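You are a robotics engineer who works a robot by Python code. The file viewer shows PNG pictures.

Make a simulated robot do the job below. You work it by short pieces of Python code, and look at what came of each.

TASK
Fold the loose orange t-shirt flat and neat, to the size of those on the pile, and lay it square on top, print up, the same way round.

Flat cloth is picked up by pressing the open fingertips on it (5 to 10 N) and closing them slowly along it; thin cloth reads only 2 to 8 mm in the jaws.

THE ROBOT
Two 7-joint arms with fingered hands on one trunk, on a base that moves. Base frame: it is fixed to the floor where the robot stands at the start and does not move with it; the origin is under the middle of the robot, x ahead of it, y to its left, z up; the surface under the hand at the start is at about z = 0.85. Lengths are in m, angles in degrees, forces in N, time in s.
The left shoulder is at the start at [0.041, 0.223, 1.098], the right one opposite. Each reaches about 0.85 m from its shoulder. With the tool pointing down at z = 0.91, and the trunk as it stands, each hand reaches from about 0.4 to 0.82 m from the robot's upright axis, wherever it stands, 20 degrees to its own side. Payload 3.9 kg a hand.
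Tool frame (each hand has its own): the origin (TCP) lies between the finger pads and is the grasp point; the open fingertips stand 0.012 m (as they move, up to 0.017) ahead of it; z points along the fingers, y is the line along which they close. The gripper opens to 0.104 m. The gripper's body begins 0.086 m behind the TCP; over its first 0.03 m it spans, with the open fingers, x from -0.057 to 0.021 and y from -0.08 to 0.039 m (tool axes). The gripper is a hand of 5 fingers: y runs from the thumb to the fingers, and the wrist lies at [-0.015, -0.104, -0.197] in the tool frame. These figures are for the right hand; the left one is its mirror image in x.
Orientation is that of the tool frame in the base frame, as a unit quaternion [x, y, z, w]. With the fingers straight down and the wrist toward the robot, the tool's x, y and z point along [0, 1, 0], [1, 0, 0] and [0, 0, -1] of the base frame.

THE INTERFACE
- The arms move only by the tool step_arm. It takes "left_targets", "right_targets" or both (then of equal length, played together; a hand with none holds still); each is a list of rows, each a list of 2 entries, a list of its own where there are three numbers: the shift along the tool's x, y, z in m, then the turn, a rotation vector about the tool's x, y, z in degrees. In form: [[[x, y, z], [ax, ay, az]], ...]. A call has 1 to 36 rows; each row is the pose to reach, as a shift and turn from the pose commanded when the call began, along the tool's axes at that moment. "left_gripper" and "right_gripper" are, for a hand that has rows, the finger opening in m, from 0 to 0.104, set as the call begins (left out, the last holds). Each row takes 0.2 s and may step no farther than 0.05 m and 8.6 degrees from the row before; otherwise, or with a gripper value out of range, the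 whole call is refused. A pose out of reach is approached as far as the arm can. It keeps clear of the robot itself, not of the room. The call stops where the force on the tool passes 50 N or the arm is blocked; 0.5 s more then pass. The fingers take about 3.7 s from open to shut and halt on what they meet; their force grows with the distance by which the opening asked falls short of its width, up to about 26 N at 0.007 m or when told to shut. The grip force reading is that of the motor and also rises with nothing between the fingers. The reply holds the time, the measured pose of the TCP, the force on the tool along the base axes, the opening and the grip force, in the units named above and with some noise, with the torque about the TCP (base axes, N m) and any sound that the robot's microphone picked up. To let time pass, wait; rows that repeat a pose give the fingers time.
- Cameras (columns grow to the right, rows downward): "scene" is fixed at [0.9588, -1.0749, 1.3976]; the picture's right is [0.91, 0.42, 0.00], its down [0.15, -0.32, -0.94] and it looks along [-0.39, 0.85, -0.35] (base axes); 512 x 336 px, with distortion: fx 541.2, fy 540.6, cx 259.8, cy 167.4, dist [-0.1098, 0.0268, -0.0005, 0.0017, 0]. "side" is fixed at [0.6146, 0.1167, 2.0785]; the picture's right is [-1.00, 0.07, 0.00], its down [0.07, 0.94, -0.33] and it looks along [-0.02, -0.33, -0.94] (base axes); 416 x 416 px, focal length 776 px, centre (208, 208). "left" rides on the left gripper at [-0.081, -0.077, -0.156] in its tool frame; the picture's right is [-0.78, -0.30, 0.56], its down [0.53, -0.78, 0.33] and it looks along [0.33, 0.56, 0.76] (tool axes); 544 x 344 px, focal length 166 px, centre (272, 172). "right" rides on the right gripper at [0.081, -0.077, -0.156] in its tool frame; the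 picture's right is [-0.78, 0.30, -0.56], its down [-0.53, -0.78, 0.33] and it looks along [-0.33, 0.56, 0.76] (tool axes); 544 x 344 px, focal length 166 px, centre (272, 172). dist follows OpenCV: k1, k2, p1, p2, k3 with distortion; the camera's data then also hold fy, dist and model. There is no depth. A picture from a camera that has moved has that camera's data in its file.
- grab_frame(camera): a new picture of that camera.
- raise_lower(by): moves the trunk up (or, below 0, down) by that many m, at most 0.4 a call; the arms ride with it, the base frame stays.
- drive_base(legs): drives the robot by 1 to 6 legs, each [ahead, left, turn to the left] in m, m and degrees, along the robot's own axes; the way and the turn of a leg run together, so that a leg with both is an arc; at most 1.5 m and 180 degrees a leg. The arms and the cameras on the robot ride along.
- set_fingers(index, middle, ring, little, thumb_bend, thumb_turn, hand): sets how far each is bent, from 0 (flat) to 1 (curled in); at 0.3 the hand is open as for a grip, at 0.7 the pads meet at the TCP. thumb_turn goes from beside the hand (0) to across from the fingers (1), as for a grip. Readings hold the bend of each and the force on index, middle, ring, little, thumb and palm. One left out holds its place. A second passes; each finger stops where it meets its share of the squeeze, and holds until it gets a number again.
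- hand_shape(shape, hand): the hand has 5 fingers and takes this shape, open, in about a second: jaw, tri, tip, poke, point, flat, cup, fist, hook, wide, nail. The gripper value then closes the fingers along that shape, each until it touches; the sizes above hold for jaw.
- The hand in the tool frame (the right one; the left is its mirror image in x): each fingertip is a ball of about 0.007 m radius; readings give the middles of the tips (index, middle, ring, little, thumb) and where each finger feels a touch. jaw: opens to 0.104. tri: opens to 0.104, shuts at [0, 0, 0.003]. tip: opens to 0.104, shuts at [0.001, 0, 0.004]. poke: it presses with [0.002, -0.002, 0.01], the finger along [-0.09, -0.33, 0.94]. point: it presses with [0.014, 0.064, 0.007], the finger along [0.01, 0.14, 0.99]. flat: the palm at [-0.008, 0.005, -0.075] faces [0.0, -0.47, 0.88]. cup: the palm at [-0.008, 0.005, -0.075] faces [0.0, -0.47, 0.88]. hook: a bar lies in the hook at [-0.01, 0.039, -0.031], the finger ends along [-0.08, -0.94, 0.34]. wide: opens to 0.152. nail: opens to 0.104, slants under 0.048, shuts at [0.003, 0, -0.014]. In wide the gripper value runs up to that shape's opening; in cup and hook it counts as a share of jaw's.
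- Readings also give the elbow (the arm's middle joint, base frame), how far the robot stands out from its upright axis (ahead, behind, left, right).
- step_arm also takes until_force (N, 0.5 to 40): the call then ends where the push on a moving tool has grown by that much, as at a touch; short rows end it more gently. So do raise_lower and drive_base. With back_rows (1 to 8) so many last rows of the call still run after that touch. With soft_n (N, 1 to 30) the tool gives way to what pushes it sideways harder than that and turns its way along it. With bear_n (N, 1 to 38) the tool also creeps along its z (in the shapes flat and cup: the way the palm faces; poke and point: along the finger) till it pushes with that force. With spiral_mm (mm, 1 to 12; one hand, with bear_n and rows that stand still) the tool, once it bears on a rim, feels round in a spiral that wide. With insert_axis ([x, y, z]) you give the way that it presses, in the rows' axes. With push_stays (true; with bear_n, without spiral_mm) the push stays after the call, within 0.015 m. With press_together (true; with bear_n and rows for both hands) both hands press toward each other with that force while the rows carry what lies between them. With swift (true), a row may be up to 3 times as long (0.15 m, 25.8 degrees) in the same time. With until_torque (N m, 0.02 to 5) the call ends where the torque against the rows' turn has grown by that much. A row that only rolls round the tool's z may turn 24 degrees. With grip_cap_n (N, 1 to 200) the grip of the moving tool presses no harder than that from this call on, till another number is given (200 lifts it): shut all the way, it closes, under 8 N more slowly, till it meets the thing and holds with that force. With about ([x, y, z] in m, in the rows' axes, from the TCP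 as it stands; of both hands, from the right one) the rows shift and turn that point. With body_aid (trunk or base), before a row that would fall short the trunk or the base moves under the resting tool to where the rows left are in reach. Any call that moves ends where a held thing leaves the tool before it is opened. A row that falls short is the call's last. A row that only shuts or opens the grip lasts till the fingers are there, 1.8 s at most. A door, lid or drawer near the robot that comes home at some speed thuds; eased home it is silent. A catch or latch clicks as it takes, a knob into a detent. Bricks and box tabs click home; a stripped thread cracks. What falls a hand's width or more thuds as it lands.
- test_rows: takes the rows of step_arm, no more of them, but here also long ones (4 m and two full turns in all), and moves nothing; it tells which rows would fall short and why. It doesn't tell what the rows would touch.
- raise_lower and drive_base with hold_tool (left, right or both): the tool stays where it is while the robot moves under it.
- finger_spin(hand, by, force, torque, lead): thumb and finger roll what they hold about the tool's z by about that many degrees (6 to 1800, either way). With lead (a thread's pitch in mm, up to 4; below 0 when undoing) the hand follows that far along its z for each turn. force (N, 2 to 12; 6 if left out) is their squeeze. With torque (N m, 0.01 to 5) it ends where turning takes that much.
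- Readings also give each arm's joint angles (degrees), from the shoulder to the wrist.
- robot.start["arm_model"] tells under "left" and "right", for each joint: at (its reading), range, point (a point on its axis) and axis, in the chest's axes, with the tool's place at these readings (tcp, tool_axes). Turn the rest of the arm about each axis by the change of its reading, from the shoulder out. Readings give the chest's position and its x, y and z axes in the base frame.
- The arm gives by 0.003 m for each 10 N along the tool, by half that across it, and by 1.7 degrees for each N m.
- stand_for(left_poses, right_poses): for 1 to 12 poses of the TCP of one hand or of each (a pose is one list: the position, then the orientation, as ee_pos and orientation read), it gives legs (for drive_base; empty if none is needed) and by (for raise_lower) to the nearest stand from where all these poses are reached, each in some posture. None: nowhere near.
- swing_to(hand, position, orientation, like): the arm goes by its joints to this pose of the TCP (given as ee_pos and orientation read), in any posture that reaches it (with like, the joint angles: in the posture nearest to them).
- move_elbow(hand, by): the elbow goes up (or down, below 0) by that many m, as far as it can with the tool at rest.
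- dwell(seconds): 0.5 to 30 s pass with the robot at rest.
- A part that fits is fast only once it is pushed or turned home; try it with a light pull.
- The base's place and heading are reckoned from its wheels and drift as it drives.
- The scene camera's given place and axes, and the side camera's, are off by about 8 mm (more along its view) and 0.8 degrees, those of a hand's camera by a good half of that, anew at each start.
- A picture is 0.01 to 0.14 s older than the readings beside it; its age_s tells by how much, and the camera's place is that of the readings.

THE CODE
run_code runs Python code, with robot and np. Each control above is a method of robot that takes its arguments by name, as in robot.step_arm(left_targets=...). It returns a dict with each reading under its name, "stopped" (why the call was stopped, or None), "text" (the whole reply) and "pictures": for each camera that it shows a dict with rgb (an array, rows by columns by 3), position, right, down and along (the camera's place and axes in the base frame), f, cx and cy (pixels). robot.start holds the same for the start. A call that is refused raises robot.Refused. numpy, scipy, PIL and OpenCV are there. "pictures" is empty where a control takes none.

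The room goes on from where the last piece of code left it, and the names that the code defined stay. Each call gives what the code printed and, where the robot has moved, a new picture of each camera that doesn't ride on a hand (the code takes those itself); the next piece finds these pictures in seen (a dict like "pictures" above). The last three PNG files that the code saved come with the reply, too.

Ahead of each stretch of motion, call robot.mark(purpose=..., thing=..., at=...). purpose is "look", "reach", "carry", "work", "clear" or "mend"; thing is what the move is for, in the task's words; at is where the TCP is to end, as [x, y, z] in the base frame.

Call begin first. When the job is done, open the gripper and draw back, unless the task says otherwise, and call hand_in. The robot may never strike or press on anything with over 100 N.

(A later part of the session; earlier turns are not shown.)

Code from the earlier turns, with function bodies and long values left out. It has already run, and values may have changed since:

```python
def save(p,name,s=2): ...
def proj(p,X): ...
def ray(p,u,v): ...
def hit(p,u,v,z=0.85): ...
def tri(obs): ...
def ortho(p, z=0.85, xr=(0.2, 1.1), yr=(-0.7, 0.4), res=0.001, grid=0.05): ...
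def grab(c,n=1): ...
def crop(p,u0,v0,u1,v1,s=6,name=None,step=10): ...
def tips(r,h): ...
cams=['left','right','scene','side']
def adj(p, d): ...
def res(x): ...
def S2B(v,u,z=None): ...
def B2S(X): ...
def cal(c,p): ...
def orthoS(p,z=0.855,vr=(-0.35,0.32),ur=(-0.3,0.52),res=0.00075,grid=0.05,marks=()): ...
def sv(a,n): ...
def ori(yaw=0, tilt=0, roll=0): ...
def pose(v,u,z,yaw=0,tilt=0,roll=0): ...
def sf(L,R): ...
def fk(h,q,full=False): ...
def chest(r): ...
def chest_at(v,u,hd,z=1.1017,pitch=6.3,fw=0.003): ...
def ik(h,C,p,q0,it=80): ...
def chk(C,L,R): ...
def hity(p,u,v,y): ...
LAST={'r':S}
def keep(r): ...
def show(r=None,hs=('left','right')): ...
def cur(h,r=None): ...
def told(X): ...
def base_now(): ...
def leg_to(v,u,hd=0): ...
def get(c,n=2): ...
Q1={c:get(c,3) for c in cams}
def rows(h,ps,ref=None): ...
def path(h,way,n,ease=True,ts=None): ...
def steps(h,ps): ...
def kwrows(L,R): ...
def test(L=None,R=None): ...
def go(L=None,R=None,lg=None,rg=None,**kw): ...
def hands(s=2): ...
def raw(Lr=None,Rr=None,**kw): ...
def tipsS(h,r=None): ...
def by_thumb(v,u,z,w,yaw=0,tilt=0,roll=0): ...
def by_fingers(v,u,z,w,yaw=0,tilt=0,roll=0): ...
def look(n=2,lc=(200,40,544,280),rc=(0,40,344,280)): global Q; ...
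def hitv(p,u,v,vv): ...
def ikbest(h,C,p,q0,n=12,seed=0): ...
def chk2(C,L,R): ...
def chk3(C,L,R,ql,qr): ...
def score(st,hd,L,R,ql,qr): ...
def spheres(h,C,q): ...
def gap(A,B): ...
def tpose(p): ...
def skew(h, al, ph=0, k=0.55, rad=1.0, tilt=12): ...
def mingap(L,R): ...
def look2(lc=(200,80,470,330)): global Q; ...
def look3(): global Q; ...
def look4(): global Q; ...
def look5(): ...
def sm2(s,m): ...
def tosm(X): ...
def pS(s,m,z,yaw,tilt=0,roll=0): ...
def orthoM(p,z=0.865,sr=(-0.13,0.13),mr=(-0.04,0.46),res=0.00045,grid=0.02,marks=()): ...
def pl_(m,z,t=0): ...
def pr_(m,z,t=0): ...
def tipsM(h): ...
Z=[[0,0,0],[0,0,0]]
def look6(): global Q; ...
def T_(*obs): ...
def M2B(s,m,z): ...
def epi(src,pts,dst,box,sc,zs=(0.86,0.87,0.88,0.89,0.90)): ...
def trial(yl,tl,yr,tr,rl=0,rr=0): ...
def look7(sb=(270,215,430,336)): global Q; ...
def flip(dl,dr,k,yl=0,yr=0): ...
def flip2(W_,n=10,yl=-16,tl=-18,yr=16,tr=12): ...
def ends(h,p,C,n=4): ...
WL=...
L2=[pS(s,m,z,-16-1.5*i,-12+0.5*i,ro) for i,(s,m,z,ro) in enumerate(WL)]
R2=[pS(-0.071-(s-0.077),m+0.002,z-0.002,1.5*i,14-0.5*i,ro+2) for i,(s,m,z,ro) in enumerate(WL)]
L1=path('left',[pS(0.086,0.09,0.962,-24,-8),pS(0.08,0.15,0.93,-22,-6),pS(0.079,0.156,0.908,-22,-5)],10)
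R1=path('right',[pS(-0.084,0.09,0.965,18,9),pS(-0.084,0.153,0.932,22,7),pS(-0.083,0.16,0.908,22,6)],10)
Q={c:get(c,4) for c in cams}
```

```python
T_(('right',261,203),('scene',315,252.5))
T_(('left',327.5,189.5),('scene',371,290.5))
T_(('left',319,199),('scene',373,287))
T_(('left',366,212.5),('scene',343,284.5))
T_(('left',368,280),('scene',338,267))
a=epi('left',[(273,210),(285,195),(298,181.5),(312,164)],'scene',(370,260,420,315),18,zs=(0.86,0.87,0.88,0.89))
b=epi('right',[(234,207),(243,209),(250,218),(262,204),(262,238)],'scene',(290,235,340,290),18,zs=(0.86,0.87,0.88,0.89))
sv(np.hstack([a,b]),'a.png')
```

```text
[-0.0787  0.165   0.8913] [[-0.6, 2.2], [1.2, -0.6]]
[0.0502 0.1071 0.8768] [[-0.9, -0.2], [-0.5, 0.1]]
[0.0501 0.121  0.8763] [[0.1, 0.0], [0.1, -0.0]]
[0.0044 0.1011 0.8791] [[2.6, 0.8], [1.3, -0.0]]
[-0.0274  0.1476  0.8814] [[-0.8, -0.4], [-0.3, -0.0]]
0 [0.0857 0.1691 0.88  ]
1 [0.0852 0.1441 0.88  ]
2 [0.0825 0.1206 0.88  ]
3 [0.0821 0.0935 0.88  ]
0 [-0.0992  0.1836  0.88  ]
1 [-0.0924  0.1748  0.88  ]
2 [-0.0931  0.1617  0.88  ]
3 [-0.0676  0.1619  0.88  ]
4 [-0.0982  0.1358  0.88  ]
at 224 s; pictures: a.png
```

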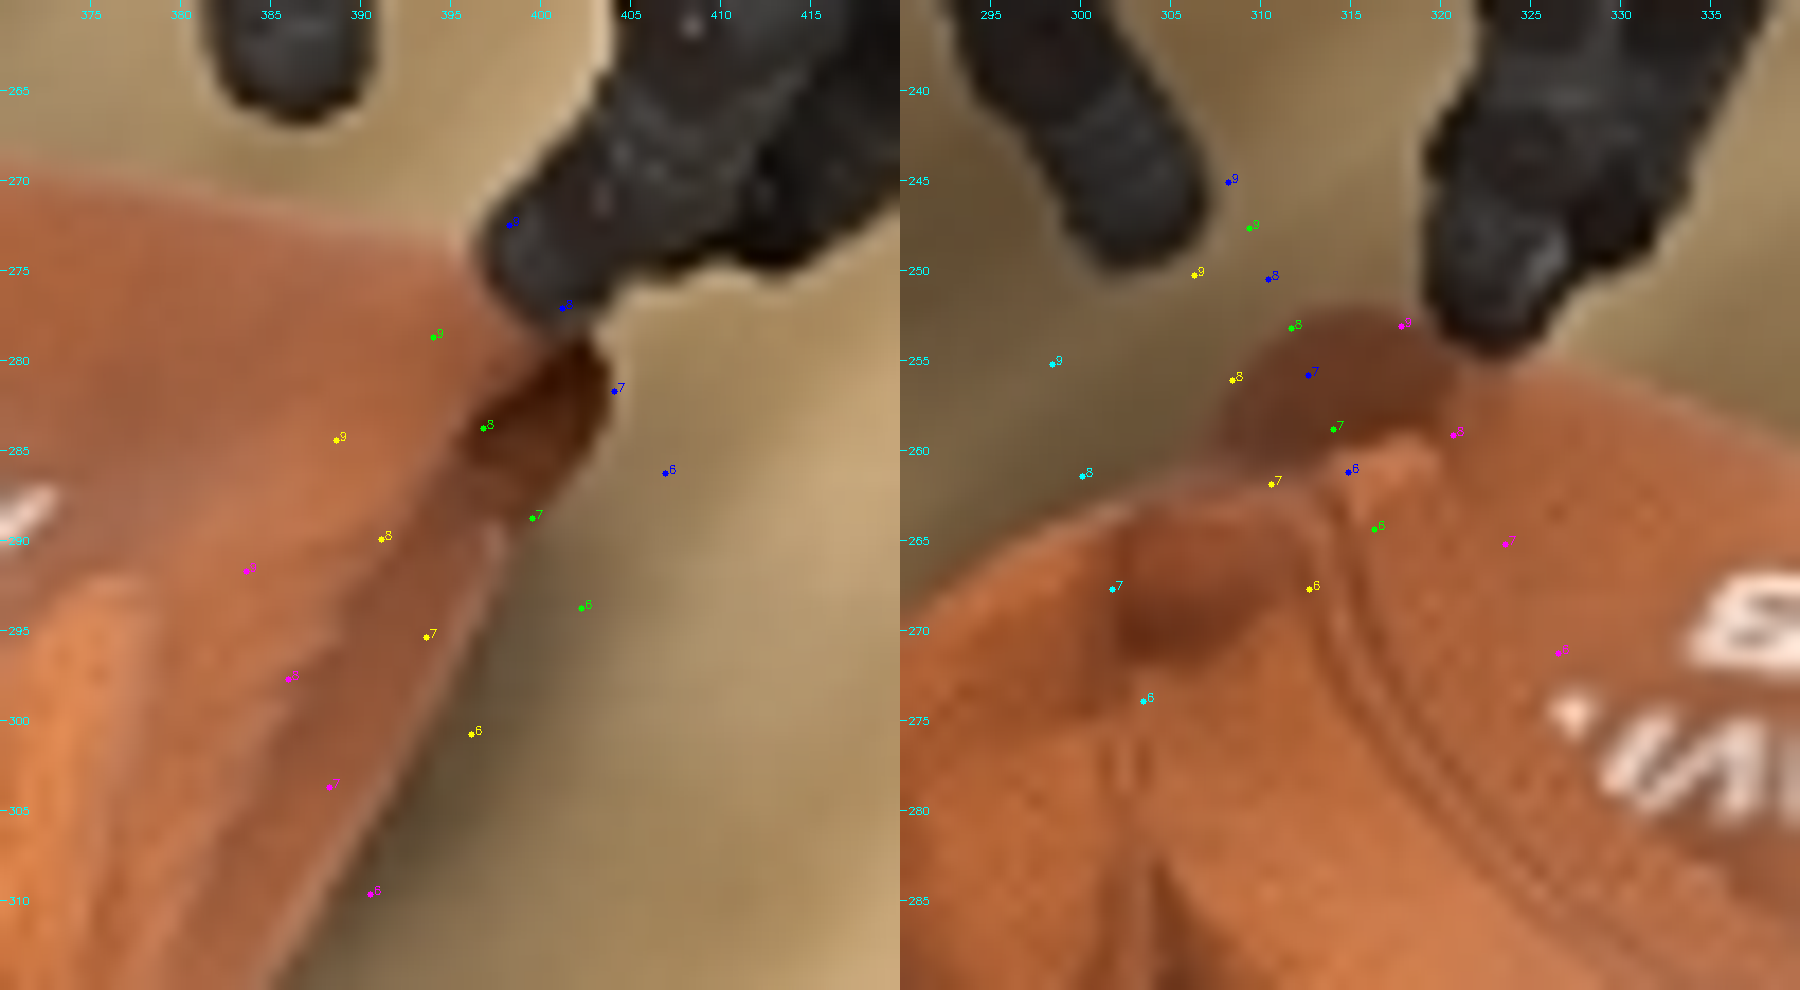

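```python
pl=pS(0.077,0.154,0.8825,-22,-4);pr=pS(-0.082,0.159,0.8835,22,5)
r=go(path('left',[pl],4),path('right',[pr],4))
r=go([pl]*6,[pr]*6,lg=0.0,rg=0.0)
L1=path('left',[pS(0.079,0.160,0.891,-22,-4),pS(0.080,0.176,0.894,-22,-4)],5);R1=path('right',[pS(-0.083,0.165,0.892,22,5),pS(-0.084,0.181,0.895,22,5)],5)
r=go(L1,R1)
def look8():
    global Q
    Q={c:get(c,3) for c in cams}
    crop(Q['scene'],260,225,430,336,7,'a.png',step=10)
    sv(np.hstack([orthoM(Q[c],z=0.875,mr=(-0.04,0.25),sr=(-0.12,0.12),res=0.00047) for c in('left','right')]),'b.png')
    sv(orthoM(Q['side'],z=0.872,mr=(-0.06,0.26),res=0.00033),'c.png')
look8()
```

```text
t 225.2 stopped None
left vuz [0.0933 0.1907 0.8821] y [ 0.95 -0.31 -0.07] z [-0.07  0.02 -1.  ] F [0.3, 0.0, -0.2] open 0.024 grip 0.0 ff [0.0, 0.0, 0.0, 0.0, 0.0, 0.0] q [93.4, 25.3, -88.0, 85.0, 64.0, -66.7, 46.9]
right vuz [-0.0659  0.1835  0.8834] y [0.89 0.44 0.09] z [ 0.08  0.04 -1.  ] F [0.3, 0.7, 0.0] open 0.0228 grip 0.1 ff [0.1, 0.0, 0.1, 0.0, 0.0, 0.0] q [117.1, 15.8, -116.4, 118.5, 50.8, -56.8, 94.8]
left joints allow a turn about the tool's z of: [90.0, -110.0]
right joints allow a turn about the tool's z of: [110.0, -40.0]
t 226.9 stopped None
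left vuz [0.0932 0.1902 0.8827] y [ 0.95 -0.31 -0.07] z [-0.07  0.02 -1.  ] F [-0.1, 0.0, 0.0] open 0.0 grip 25.6 ff [0.1, 0.0, 0.0, 0.1, 0.0, 0.0] q [93.4, 25.3, -88.0, 85.0, 64.0, -66.7, 46.9]
right vuz [-0.0661  0.1835  0.8837] y [0.89 0.44 0.09] z [ 0.08  0.04 -1.  ] F [0.2, 0.7, -0.1] open 0.0 grip 26.6 ff [0.0, 0.0, 0.0, 0.0, 0.0, 0.0] q [117.1, 15.8, -116.3, 118.5, 50.9, -56.8, 94.8]
left joints allow a turn about the tool's z of: [90.0, -110.0]
right joints allow a turn about the tool's z of: [110.0, -40.0]
t 228.6 stopped None
left vuz [0.094  0.2122 0.8939] y [ 0.95 -0.31 -0.07] z [-0.07  0.02 -1.  ] F [0.1, -0.1, -0.3] open 0.0 grip 26.0 ff [0.1, 0.0, 0.1, 0.0, 0.1, 0.0] q [94.0, 28.4, -86.8, 86.4, 65.5, -67.3, 44.5]
right vuz [-0.0698  0.2059  0.8948] y [0.89 0.44 0.09] z [ 0.08  0.04 -1.  ] F [0.2, 0.6, -0.4] open 0.0 grip 3.3 ff [0.0, 0.0, 0.0, 0.0, 0.0, 0.0] q [117.6, 12.4, -114.0, 116.5, 53.8, -58.4, 94.6]
left joints allow a turn about the tool's z of: [90.0, -110.0]
right joints allow a turn about the tool's z of: [110.0, -40.0]
at 229 s; pictures: scene, side, a.png, b.png, c.png
```

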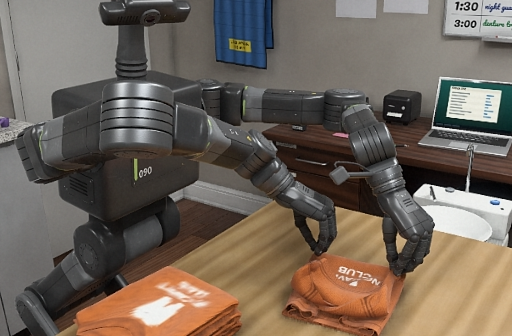

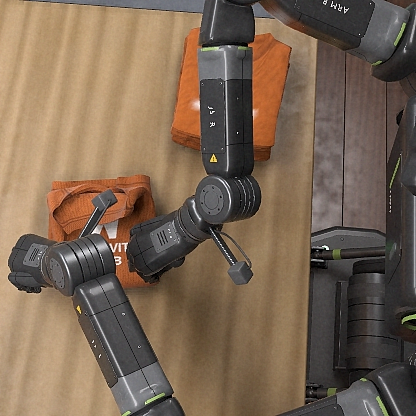

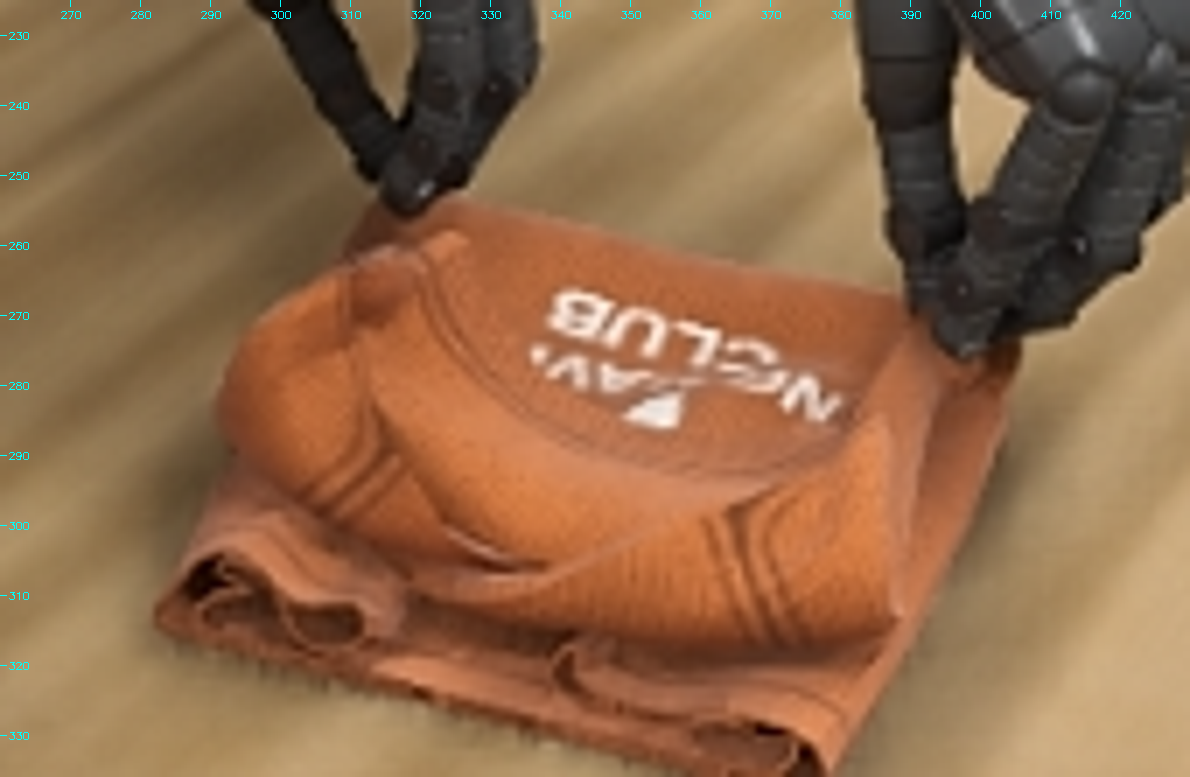

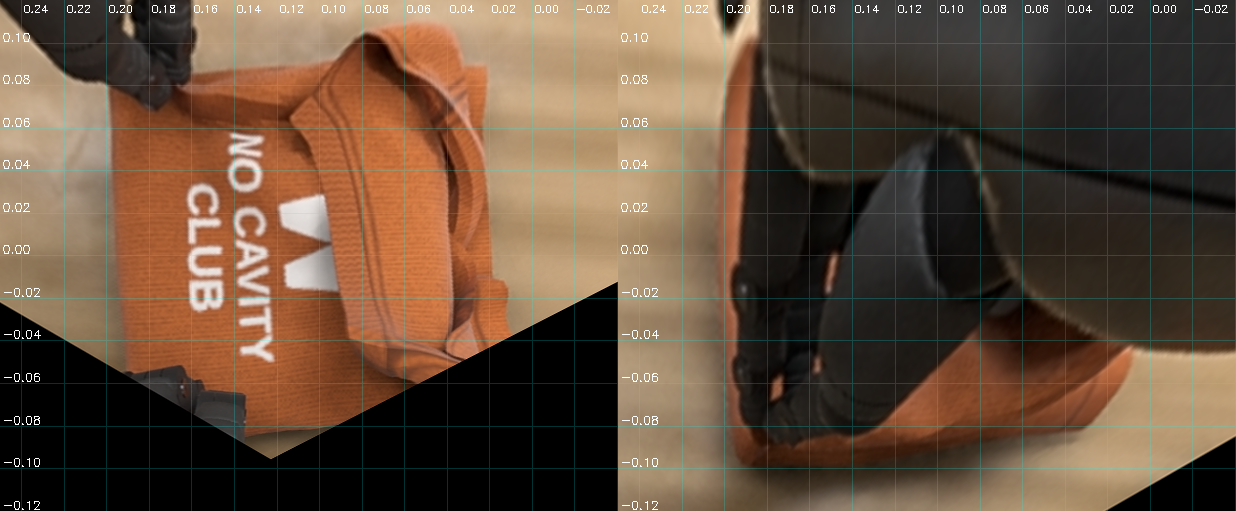

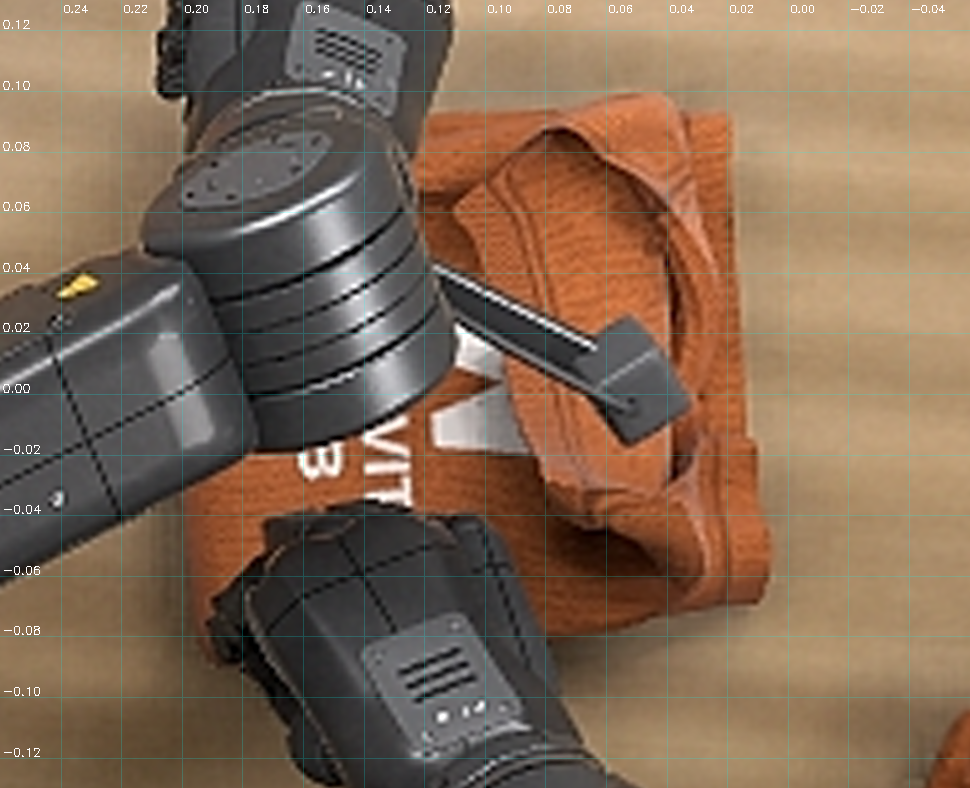

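```python
Q={c:get(c,4) for c in cams}
crop(Q['right'],170,130,360,310,6,'a.png',step=10)
crop(Q['left'],230,100,420,290,6,'b.png',step=10)
crop(Q['scene'],295,235,345,280,20,'c.png',step=5);
```

```text
at 229 s; pictures: a.png, b.png, c.png
```

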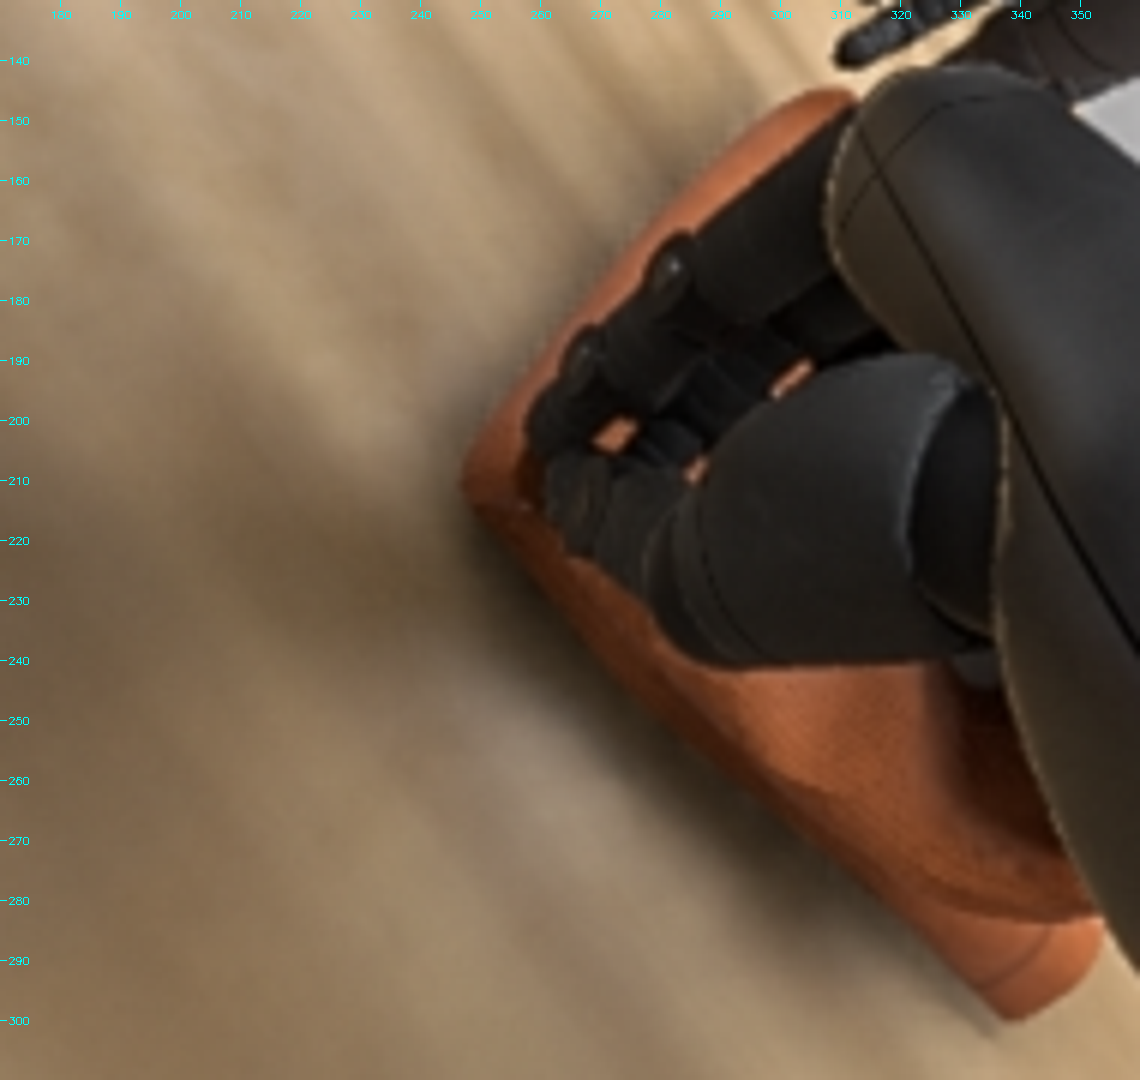

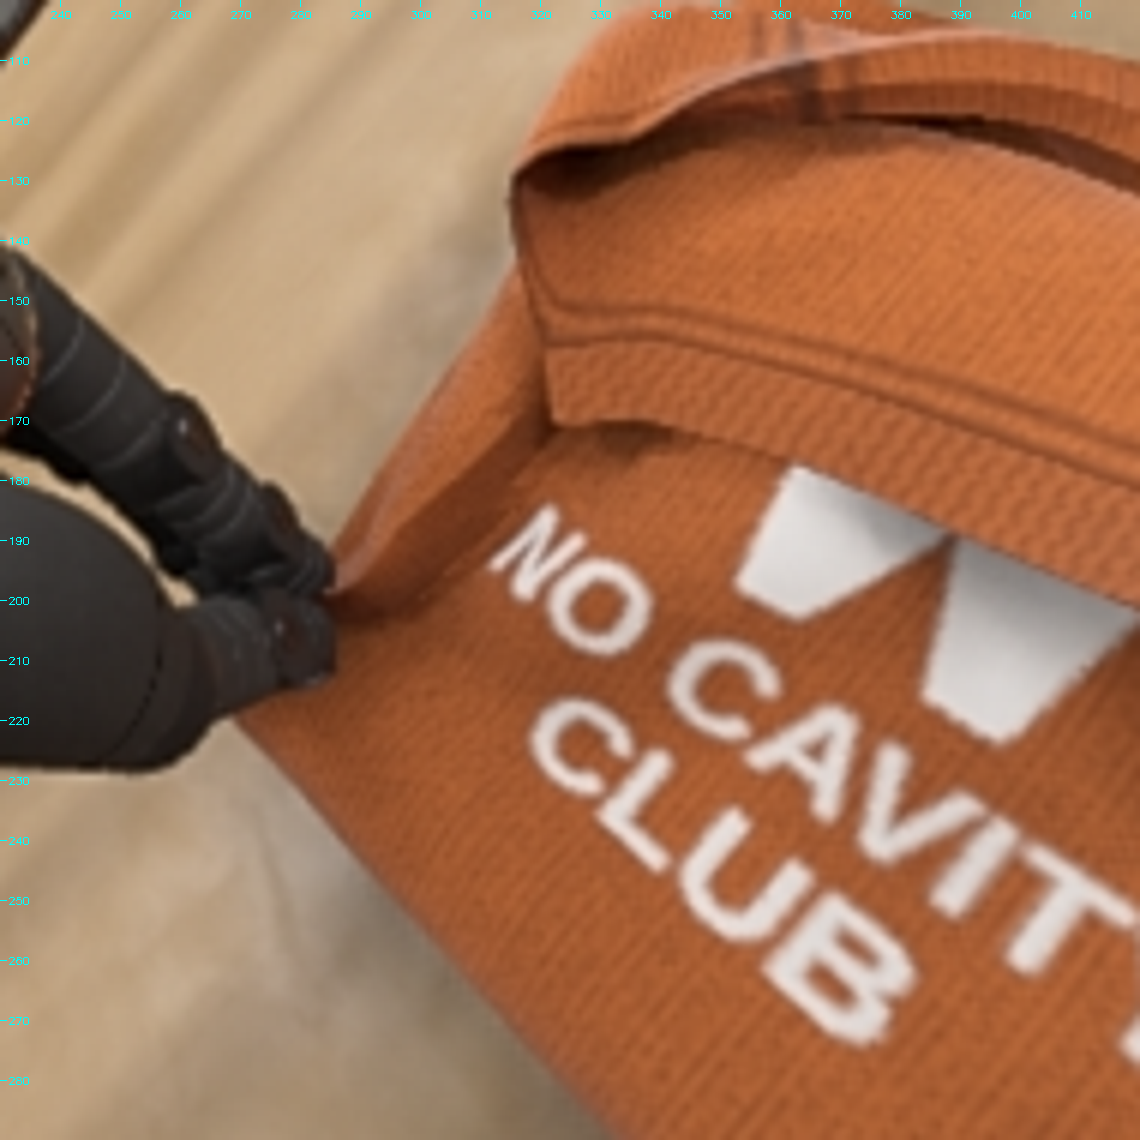

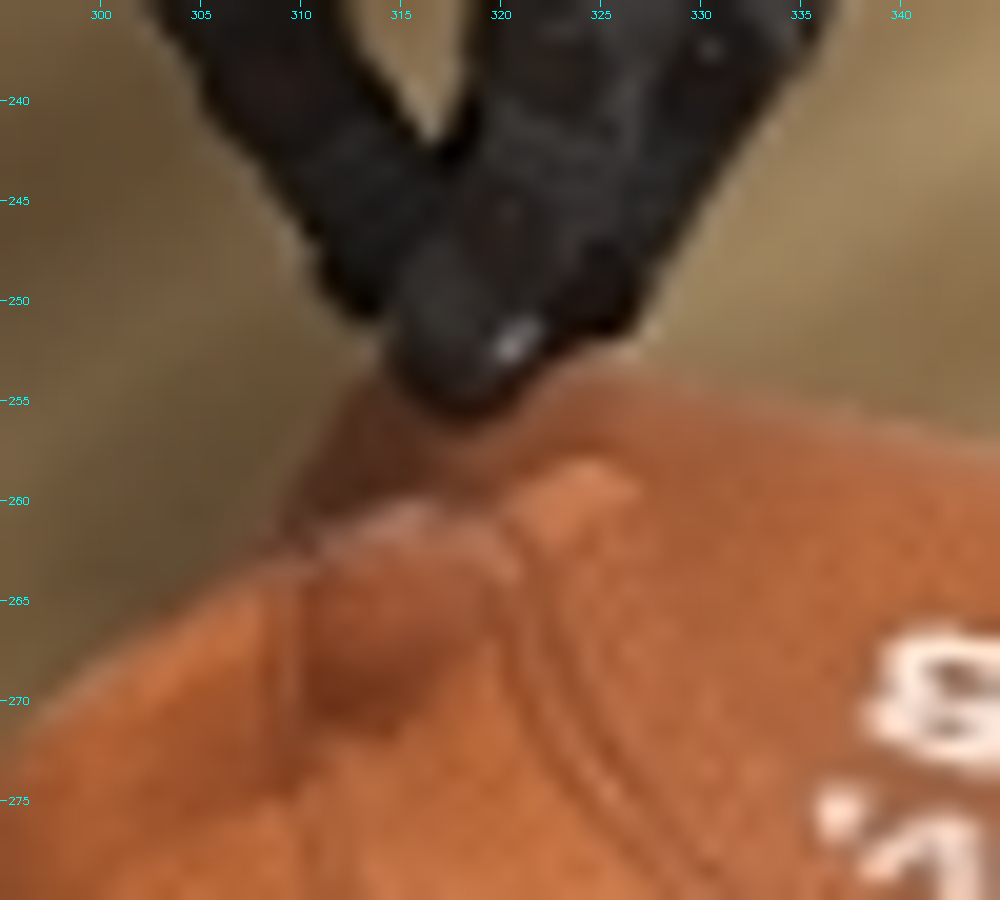

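```python
sv(orthoS(Q1['side'],z=0.907,vr=(-0.29,-0.04),ur=(-0.28,0.01),res=0.0003,grid=0.02),'a.png')
crop(Q['scene'],60,255,260,336,6,'b.png');
```

```text
at 229 s; pictures: a.png, b.png
```

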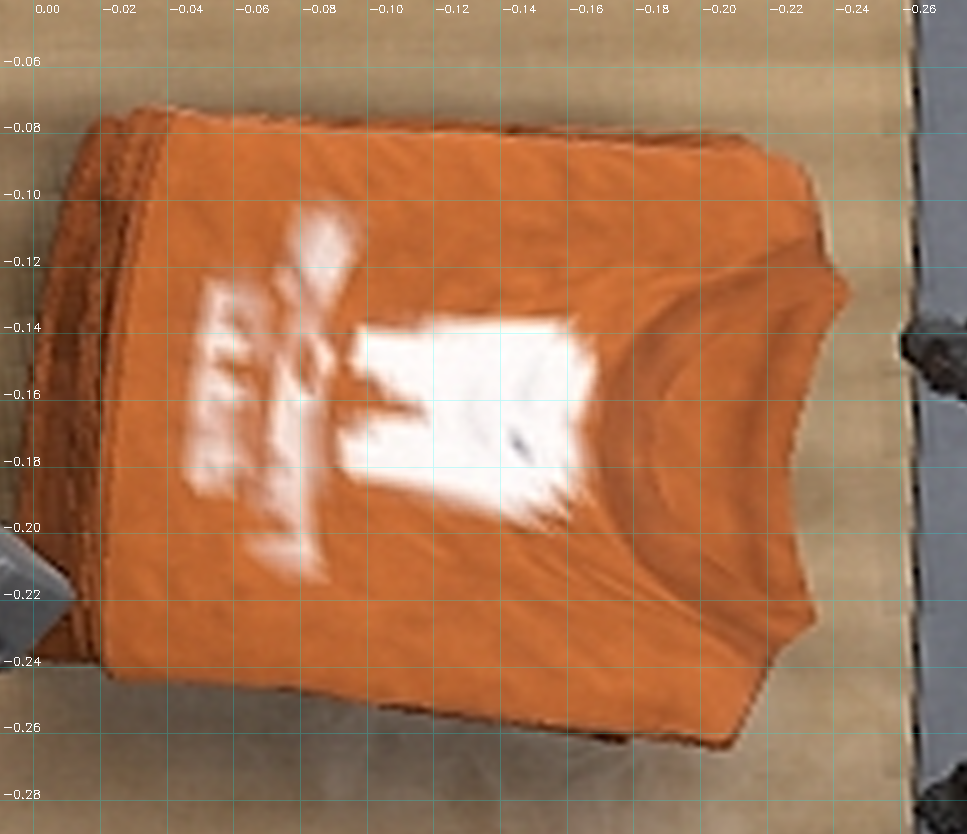

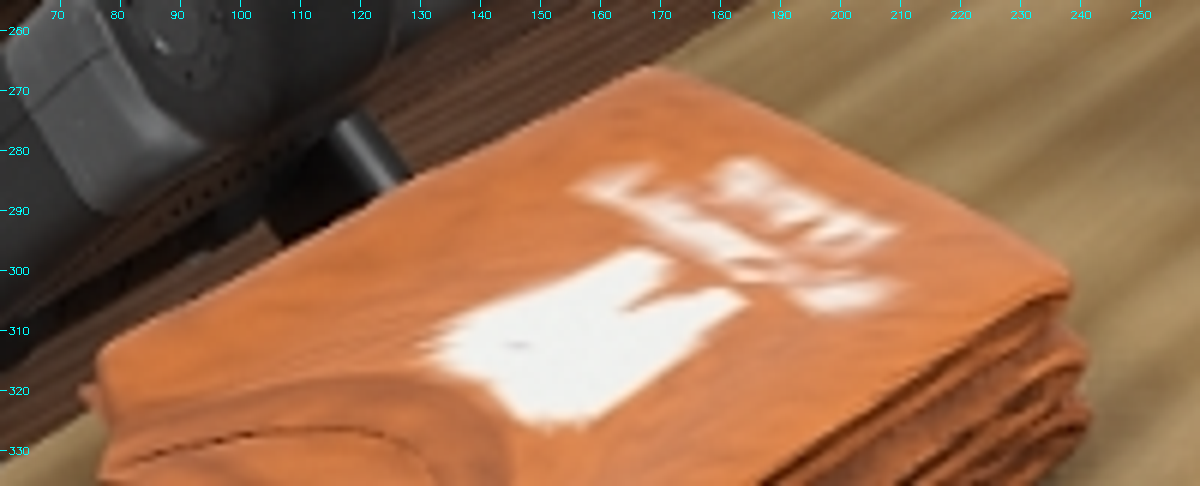

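```python
H0=sm2(0.0125,0.013);AX=np.radians(8.3);aa=np.array([-np.sin(AX),np.cos(AX)]);bb=np.array([np.cos(AX),np.sin(AX)])
print(H0,tosm(cur('left')[0]),tosm(cur('right')[0]))
sv(orthoM(Q['side'],z=0.862,mr=(-0.06,0.26),res=0.00033),'a.png')
TIP=np.array([[0.006,0.059,0.003],[-0.011,0.059,0.004],[-0.028,0.06,0],[-0.043,0.057,-0.019],[0,-0.06,0.002]])
def tipsAt(h,p,w=0.104):
    T=TIP.copy();T[:4,1]-=(0.104-w)/2;T[4,1]+=(0.104-w)/2
    if h=='left': T[:,0]*=-1
    return np.array([tosm(p[0]+p[1]@t) for t in T])
for yaw,tilt,ro in [(-10,5,-25),(-12,6,-30)]:
    pl=pS(0,0.14,0.872,yaw,tilt,ro);print(tipsAt('left',pl,0.1))
    for pr in [pS(-0.005,-0.035,0.865,90,-3),pS(-0.06,0.085,0.895,90,-10)]:
        pl2=pl if tosm(pr[0])[1]<0 else pS(0,0.172,0.872,yaw,tilt,ro)
        print(mingap(path('left',[pl2],6),path('right',[pr],6)))
```

```text
[0.03901433 0.04488057] [0.0786 0.1576 0.8939] [-0.0845  0.175   0.8948]
[[ 0.0548  0.1235  0.8768]
 [ 0.0581  0.1382  0.8687]
 [ 0.0623  0.1548  0.8653]
 [ 0.0622  0.1768  0.8758]
 [-0.0569  0.1492  0.8651]]
[0.017, 0.009, 0.028, 0.053, 0.076, 0.096]
[0.021, 0.001, -0.007, 0.005, 0.013, 0.021]
[[ 0.054   0.1217  0.8784]
 [ 0.0579  0.1354  0.869 ]
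 [ 0.0629  0.1514  0.8641]
 [ 0.0637  0.1742  0.8727]
 [-0.0565  0.151   0.8642]]
[0.018, 0.013, 0.031, 0.055, 0.078, 0.097]
[0.021, 0.002, -0.001, 0.009, 0.017, 0.026]
at 229 s; pictures: a.png
```

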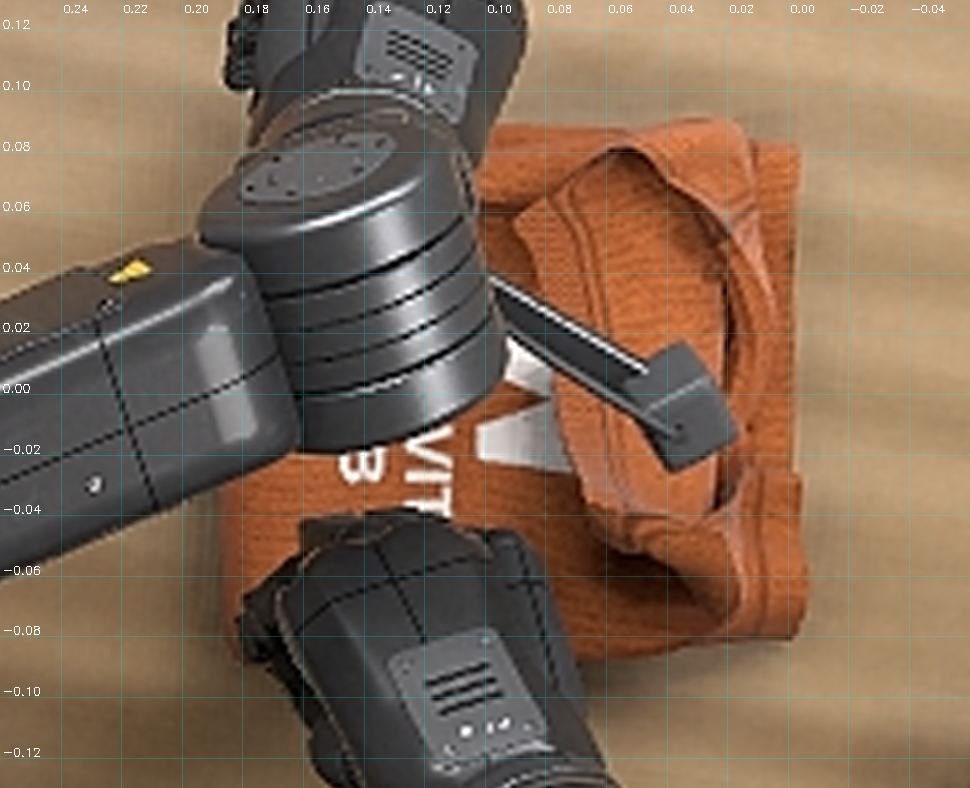

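```python
prh=pS(-0.024,-0.054,0.885,90,-2)
R1=path('right',[pS(-0.108,0.165,0.93,22,4),pS(-0.135,0.06,0.945,50,2),pS(-0.085,-0.04,0.93,80,-1),pS(-0.03,-0.056,0.905,90,-2),prh],20,ts=[0,0.18,0.45,0.7,0.88,1])
print(steps('right',R1),mingap(None,R1),robot.test_rows(**kwrows(None,R1))['text'][:330].split('right fingertips')[0])
for p_ in R1[::2]: print(tipsAt('right',p_,0.08)[[0,2,4]].round(3).tolist(),np.round(B2S(p_[0]),3))
C=chest(LAST['r']);q=LAST['r']['right_joint angles']
for p_ in R1: o=ik('right',C,p_,q,20);q=o[0]
print(np.round(q),np.round(B2S(o[4]),3))
```

```text
(np.float64(0.032), np.float64(7.5)) [0.037, 0.036, 0.035, 0.036, 0.038, 0.037, 0.036, 0.041, 0.05, 0.059, 0.07, 0.083, 0.092, 0.097, 0.102, 0.107, 0.112, 0.116, 0.119, 0.12] every row is in reach

[[-0.046, 0.195, 0.903], [-0.034, 0.163, 0.906], [-0.134, 0.159, 0.896]] [-0.074  0.205  0.902]
[[-0.057, 0.193, 0.92], [-0.044, 0.161, 0.923], [-0.144, 0.154, 0.913]] [-0.083  0.2    0.919]
[[-0.07, 0.187, 0.932], [-0.056, 0.156, 0.935], [-0.154, 0.142, 0.927]] [-0.094  0.189  0.932]
[[-0.091, 0.155, 0.94], [-0.071, 0.128, 0.943], [-0.164, 0.094, 0.936]] [-0.103  0.148  0.941]
[[-0.108, 0.104, 0.944], [-0.082, 0.083, 0.947], [-0.167, 0.029, 0.941]] [-0.104  0.09   0.945]
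[[-0.105, 0.053, 0.938], [-0.074, 0.038, 0.942], [-0.142, -0.035, 0.938]] [-0.081  0.036  0.941]
[[-0.085, 0.01, 0.928], [-0.052, 0.004, 0.931], [-0.099, -0.084, 0.93]] [-0.044 -0.005  0.931]
[[-0.054, -0.005, 0.914], [-0.02, -0.006, 0.917], [-0.055, -0.1, 0.917]] [-0.004 -0.014  0.918]
[[-0.035, -0.009, 0.898], [-0.001, -0.008, 0.901], [-0.029, -0.104, 0.902]] [ 0.019 -0.015  0.903]
[[-0.03, -0.008, 0.885], [0.004, -0.007, 0.888], [-0.024, -0.103, 0.89]] [ 0.023 -0.013  0.89 ]
[ 89.  39. -81.  77. 115. -76. -64.] [-0.2   -0.274  1.072]
at 229 s; pictures: scene, side
```

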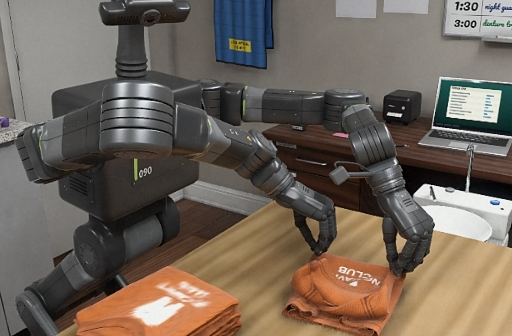

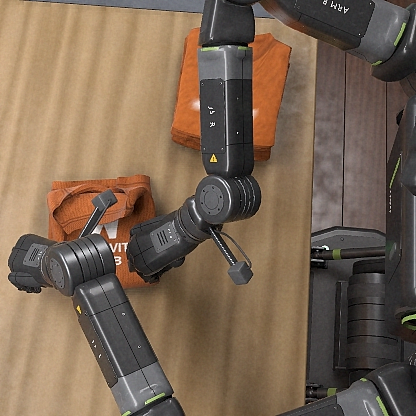

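```python
R1=path('right',[pS(-0.108,0.165,0.935,22,4),pS(-0.135,0.06,0.955,50,2),pS(-0.085,-0.042,0.94,80,-1),pS(-0.03,-0.059,0.908,90,-2),pS(-0.024,-0.057,0.882,90,-2)],20,ts=[0,0.18,0.45,0.7,0.88,1])
print(steps('right',R1))
robot.mark(purpose='reach',thing='hem of the orange t-shirt',at=[float(x) for x in pS(-0.024,-0.054,0.864,0)[0]])
r=go(R=R1,rg=0.104);print(tipsM('right'),np.round(B2S(r['right_elbow']),3))
Q={c:get(c,3) for c in cams}
crop(Q['scene'],250,225,420,336,7,'a.png',step=10)
mk=[t[:2] for t in tipsM('right')[:3]]
sv(np.hstack([orthoM(Q[c],z=z,mr=(-0.05,0.21),sr=(-0.12,0.12),res=0.00042,marks=mk) for c,z in(('left',0.875),('right',0.858))]),'b.png')
```

```text
(np.float64(0.033), np.float64(7.5))
t 233.6 stopped None
left vuz [0.0942 0.2113 0.8939] y [ 0.95 -0.31 -0.07] z [-0.07  0.02 -1.  ] F [0.1, -0.2, -0.2] open 0.0 grip 26.1 ff [0.1, 0.1, 0.1, 0.0, 0.0, 0.1] q [94.3, 28.4, -86.8, 86.6, 65.6, -67.5, 44.7]
right vuz [ 0.0237 -0.0159  0.8827] y [-0.14  0.99 -0.03] z [ 0.   -0.03 -1.  ] F [-0.2, 0.6, -0.2] open 0.1024 grip 0.1 ff [0.0, 0.1, 0.1, 0.0, 0.0, 0.0] q [102.9, 39.2, -103.4, 77.8, 129.9, -66.9, -69.6]
right joints allow a turn about the tool's z of: [50.0, -110.0]
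[[-0.0297  0.0022  0.8777]
 [-0.012   0.0011  0.8763]
 [ 0.0035  0.0016  0.88  ]
 [ 0.0179 -0.0035  0.8976]
 [-0.0246 -0.1186  0.8833]] [-0.202 -0.276  1.124]
at 234 s; pictures: scene, side, a.png, b.png
```

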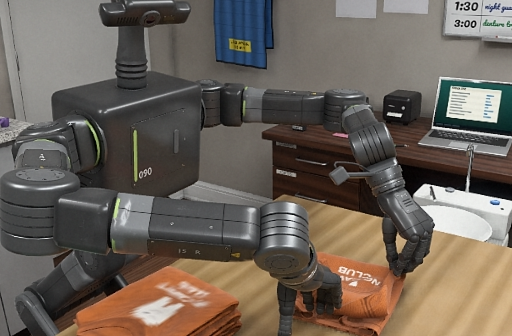

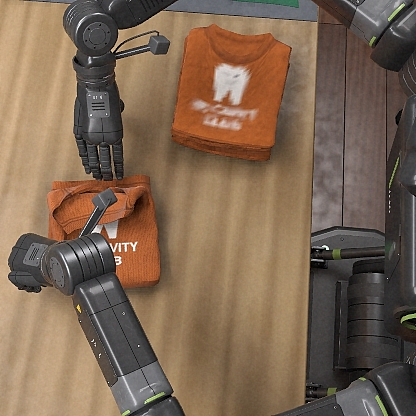

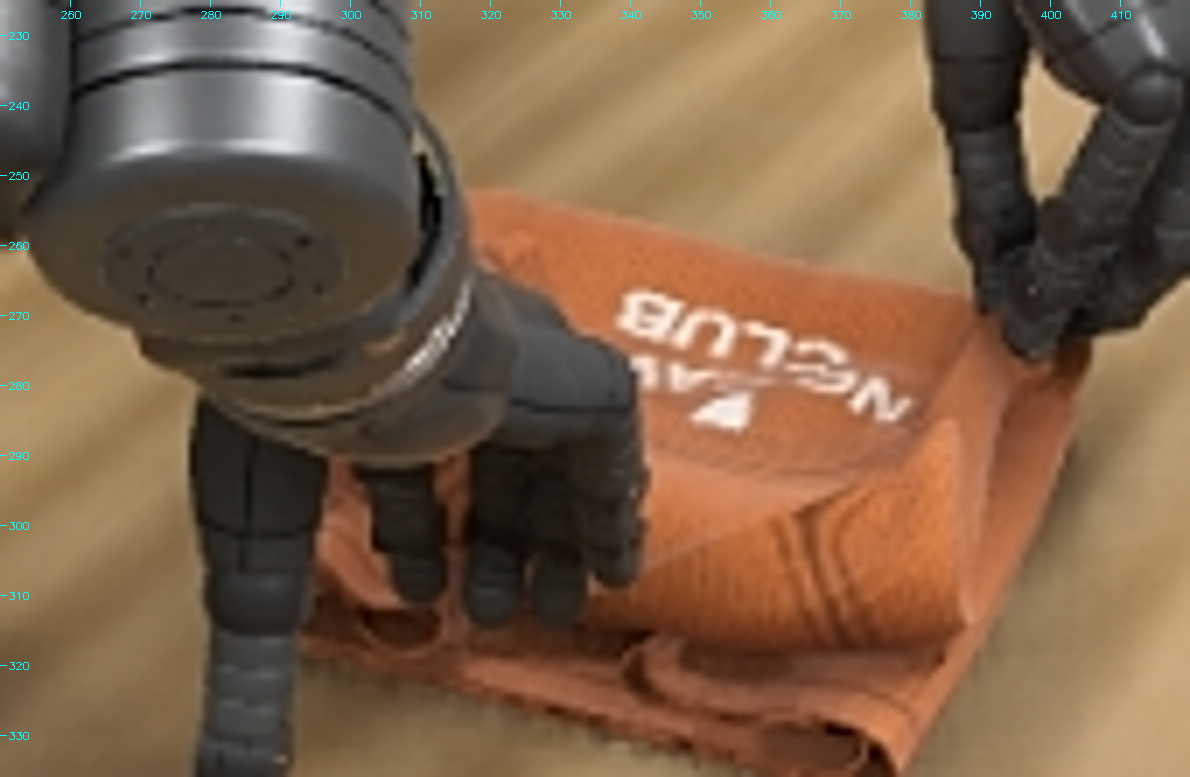

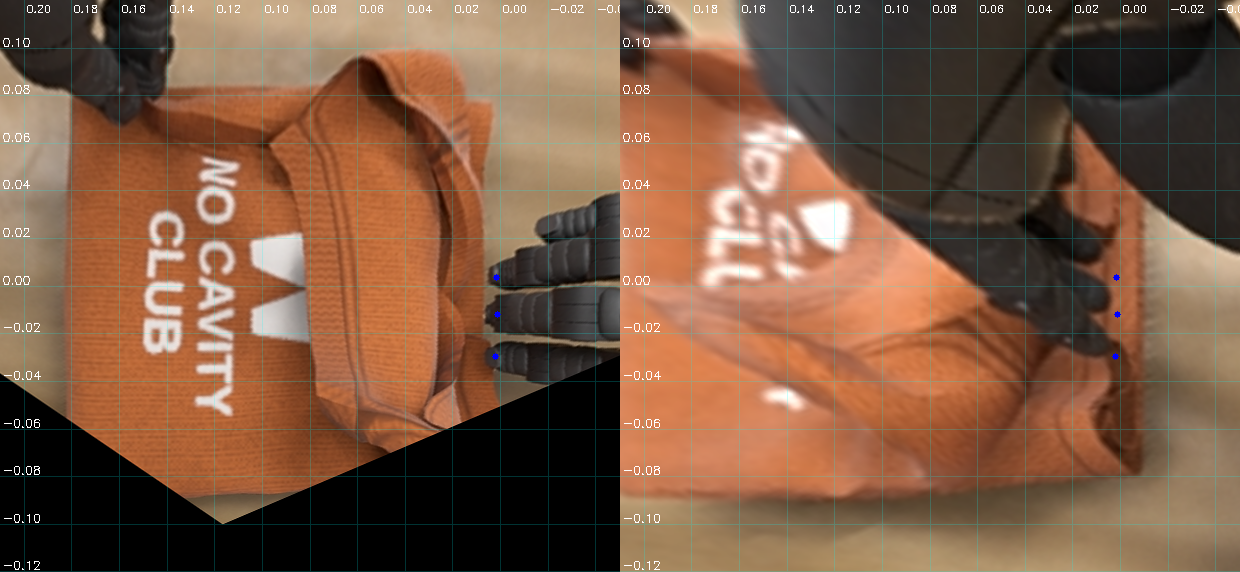

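```python
r=go(R=path('right',[pS(-0.024,-0.0545,0.868,90,-2)],3))
r=raw(None,[Z]*6,bear_n=8,push_stays=True);print(tipsM('right'))
p0=tosm(cur('left')[0]);Rl=cur('left')[1]
robot.mark(purpose='mend',thing='cross fold of the orange t-shirt',at=[float(x) for x in M2B(p0[0],p0[1]+0.028,0.89)])
r=go(L=path('left',[(M2B(p0[0]+0.001,p0[1]+0.028,0.891),Rl)],6))
def look9():
    global Q
    Q={c:get(c,3) for c in cams}
    crop(Q['scene'],270,225,440,336,7,'a.png',step=10)
    sv(np.hstack([orthoM(Q[c],z=0.877,mr=(-0.04,0.25),sr=(-0.12,0.12),res=0.00047) for c in('left','right')]),'b.png')
    sv(orthoM(Q['side'],z=0.872,mr=(-0.06,0.26),res=0.00033),'c.png')
look9()
```

```text
t 234.7 stopped None
left vuz [0.0942 0.2113 0.8938] y [ 0.95 -0.31 -0.07] z [-0.07  0.02 -1.  ] F [0.0, -0.1, -0.1] open 0.0 grip 26.5 ff [0.0, 0.1, 0.0, 0.1, 0.0, 0.1] q [95.3, 28.5, -88.2, 86.6, 66.3, -66.7, 45.1]
right vuz [ 0.0225 -0.0129  0.8678] y [-0.14  0.99 -0.03] z [ 0.   -0.03 -1.  ] F [0.0, 0.5, 0.0] open 0.1024 grip 0.1 ff [0.1, 0.1, 0.0, 0.0, 0.1, 0.1] q [102.3, 38.6, -105.2, 77.8, 130.6, -65.2, -71.1]
right joints allow a turn about the tool's z of: [50.0, -110.0]
t 236.3 stopped None
left vuz [0.0937 0.2112 0.894 ] y [ 0.95 -0.31 -0.07] z [-0.07  0.02 -1.  ] F [0.0, 0.0, -0.2] open 0.0 grip 25.8 ff [0.0, 0.0, 0.0, 0.1, 0.0, 0.0] q [95.2, 28.4, -88.2, 86.4, 66.4, -66.6, 45.0]
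right vuz [ 0.023  -0.0129  0.8629] y [-0.15  0.99 -0.02] z [ 0.01 -0.02 -1.  ] F [-0.9, -0.5, 8.4] open 0.1008 grip 0.0 ff [0.0, 0.0, 0.0, 0.1, 0.0, 0.0] q [101.1, 38.8, -104.5, 77.2, 130.8, -64.8, -72.2]
[[-3.070e-02  4.400e-03  8.591e-01]
 [-1.280e-02  4.400e-03  8.575e-01]
 [ 2.700e-03  5.000e-03  8.613e-01]
 [ 1.700e-02 -2.000e-04  8.789e-01]
 [-2.420e-02 -1.155e-01  8.625e-01]]
t 238.0 stopped None
left vuz [0.0912 0.2401 0.8909] y [ 0.95 -0.31 -0.07] z [-0.07  0.02 -1.  ] F [-0.2, -0.7, -0.2] open 0.0 grip 25.9 ff [0.1, 0.0, 0.0, 0.1, 0.0, 0.0] q [94.5, 32.7, -87.6, 88.7, 66.7, -65.9, 42.9]
right vuz [ 0.0231 -0.0104  0.8638] y [-0.14  0.99 -0.02] z [ 0.   -0.02 -1.  ] F [0.8, 3.2, 8.0] open 0.1012 grip 0.0 ff [0.0, 0.1, 0.0, 0.1, 0.1, 0.0] q [101.1, 38.7, -104.3, 77.2, 130.8, -64.8, -71.9]
left joints allow a turn about the tool's z of: [100.0, -120.0]
at 239 s; pictures: scene, side, a.png, b.png, c.png
```

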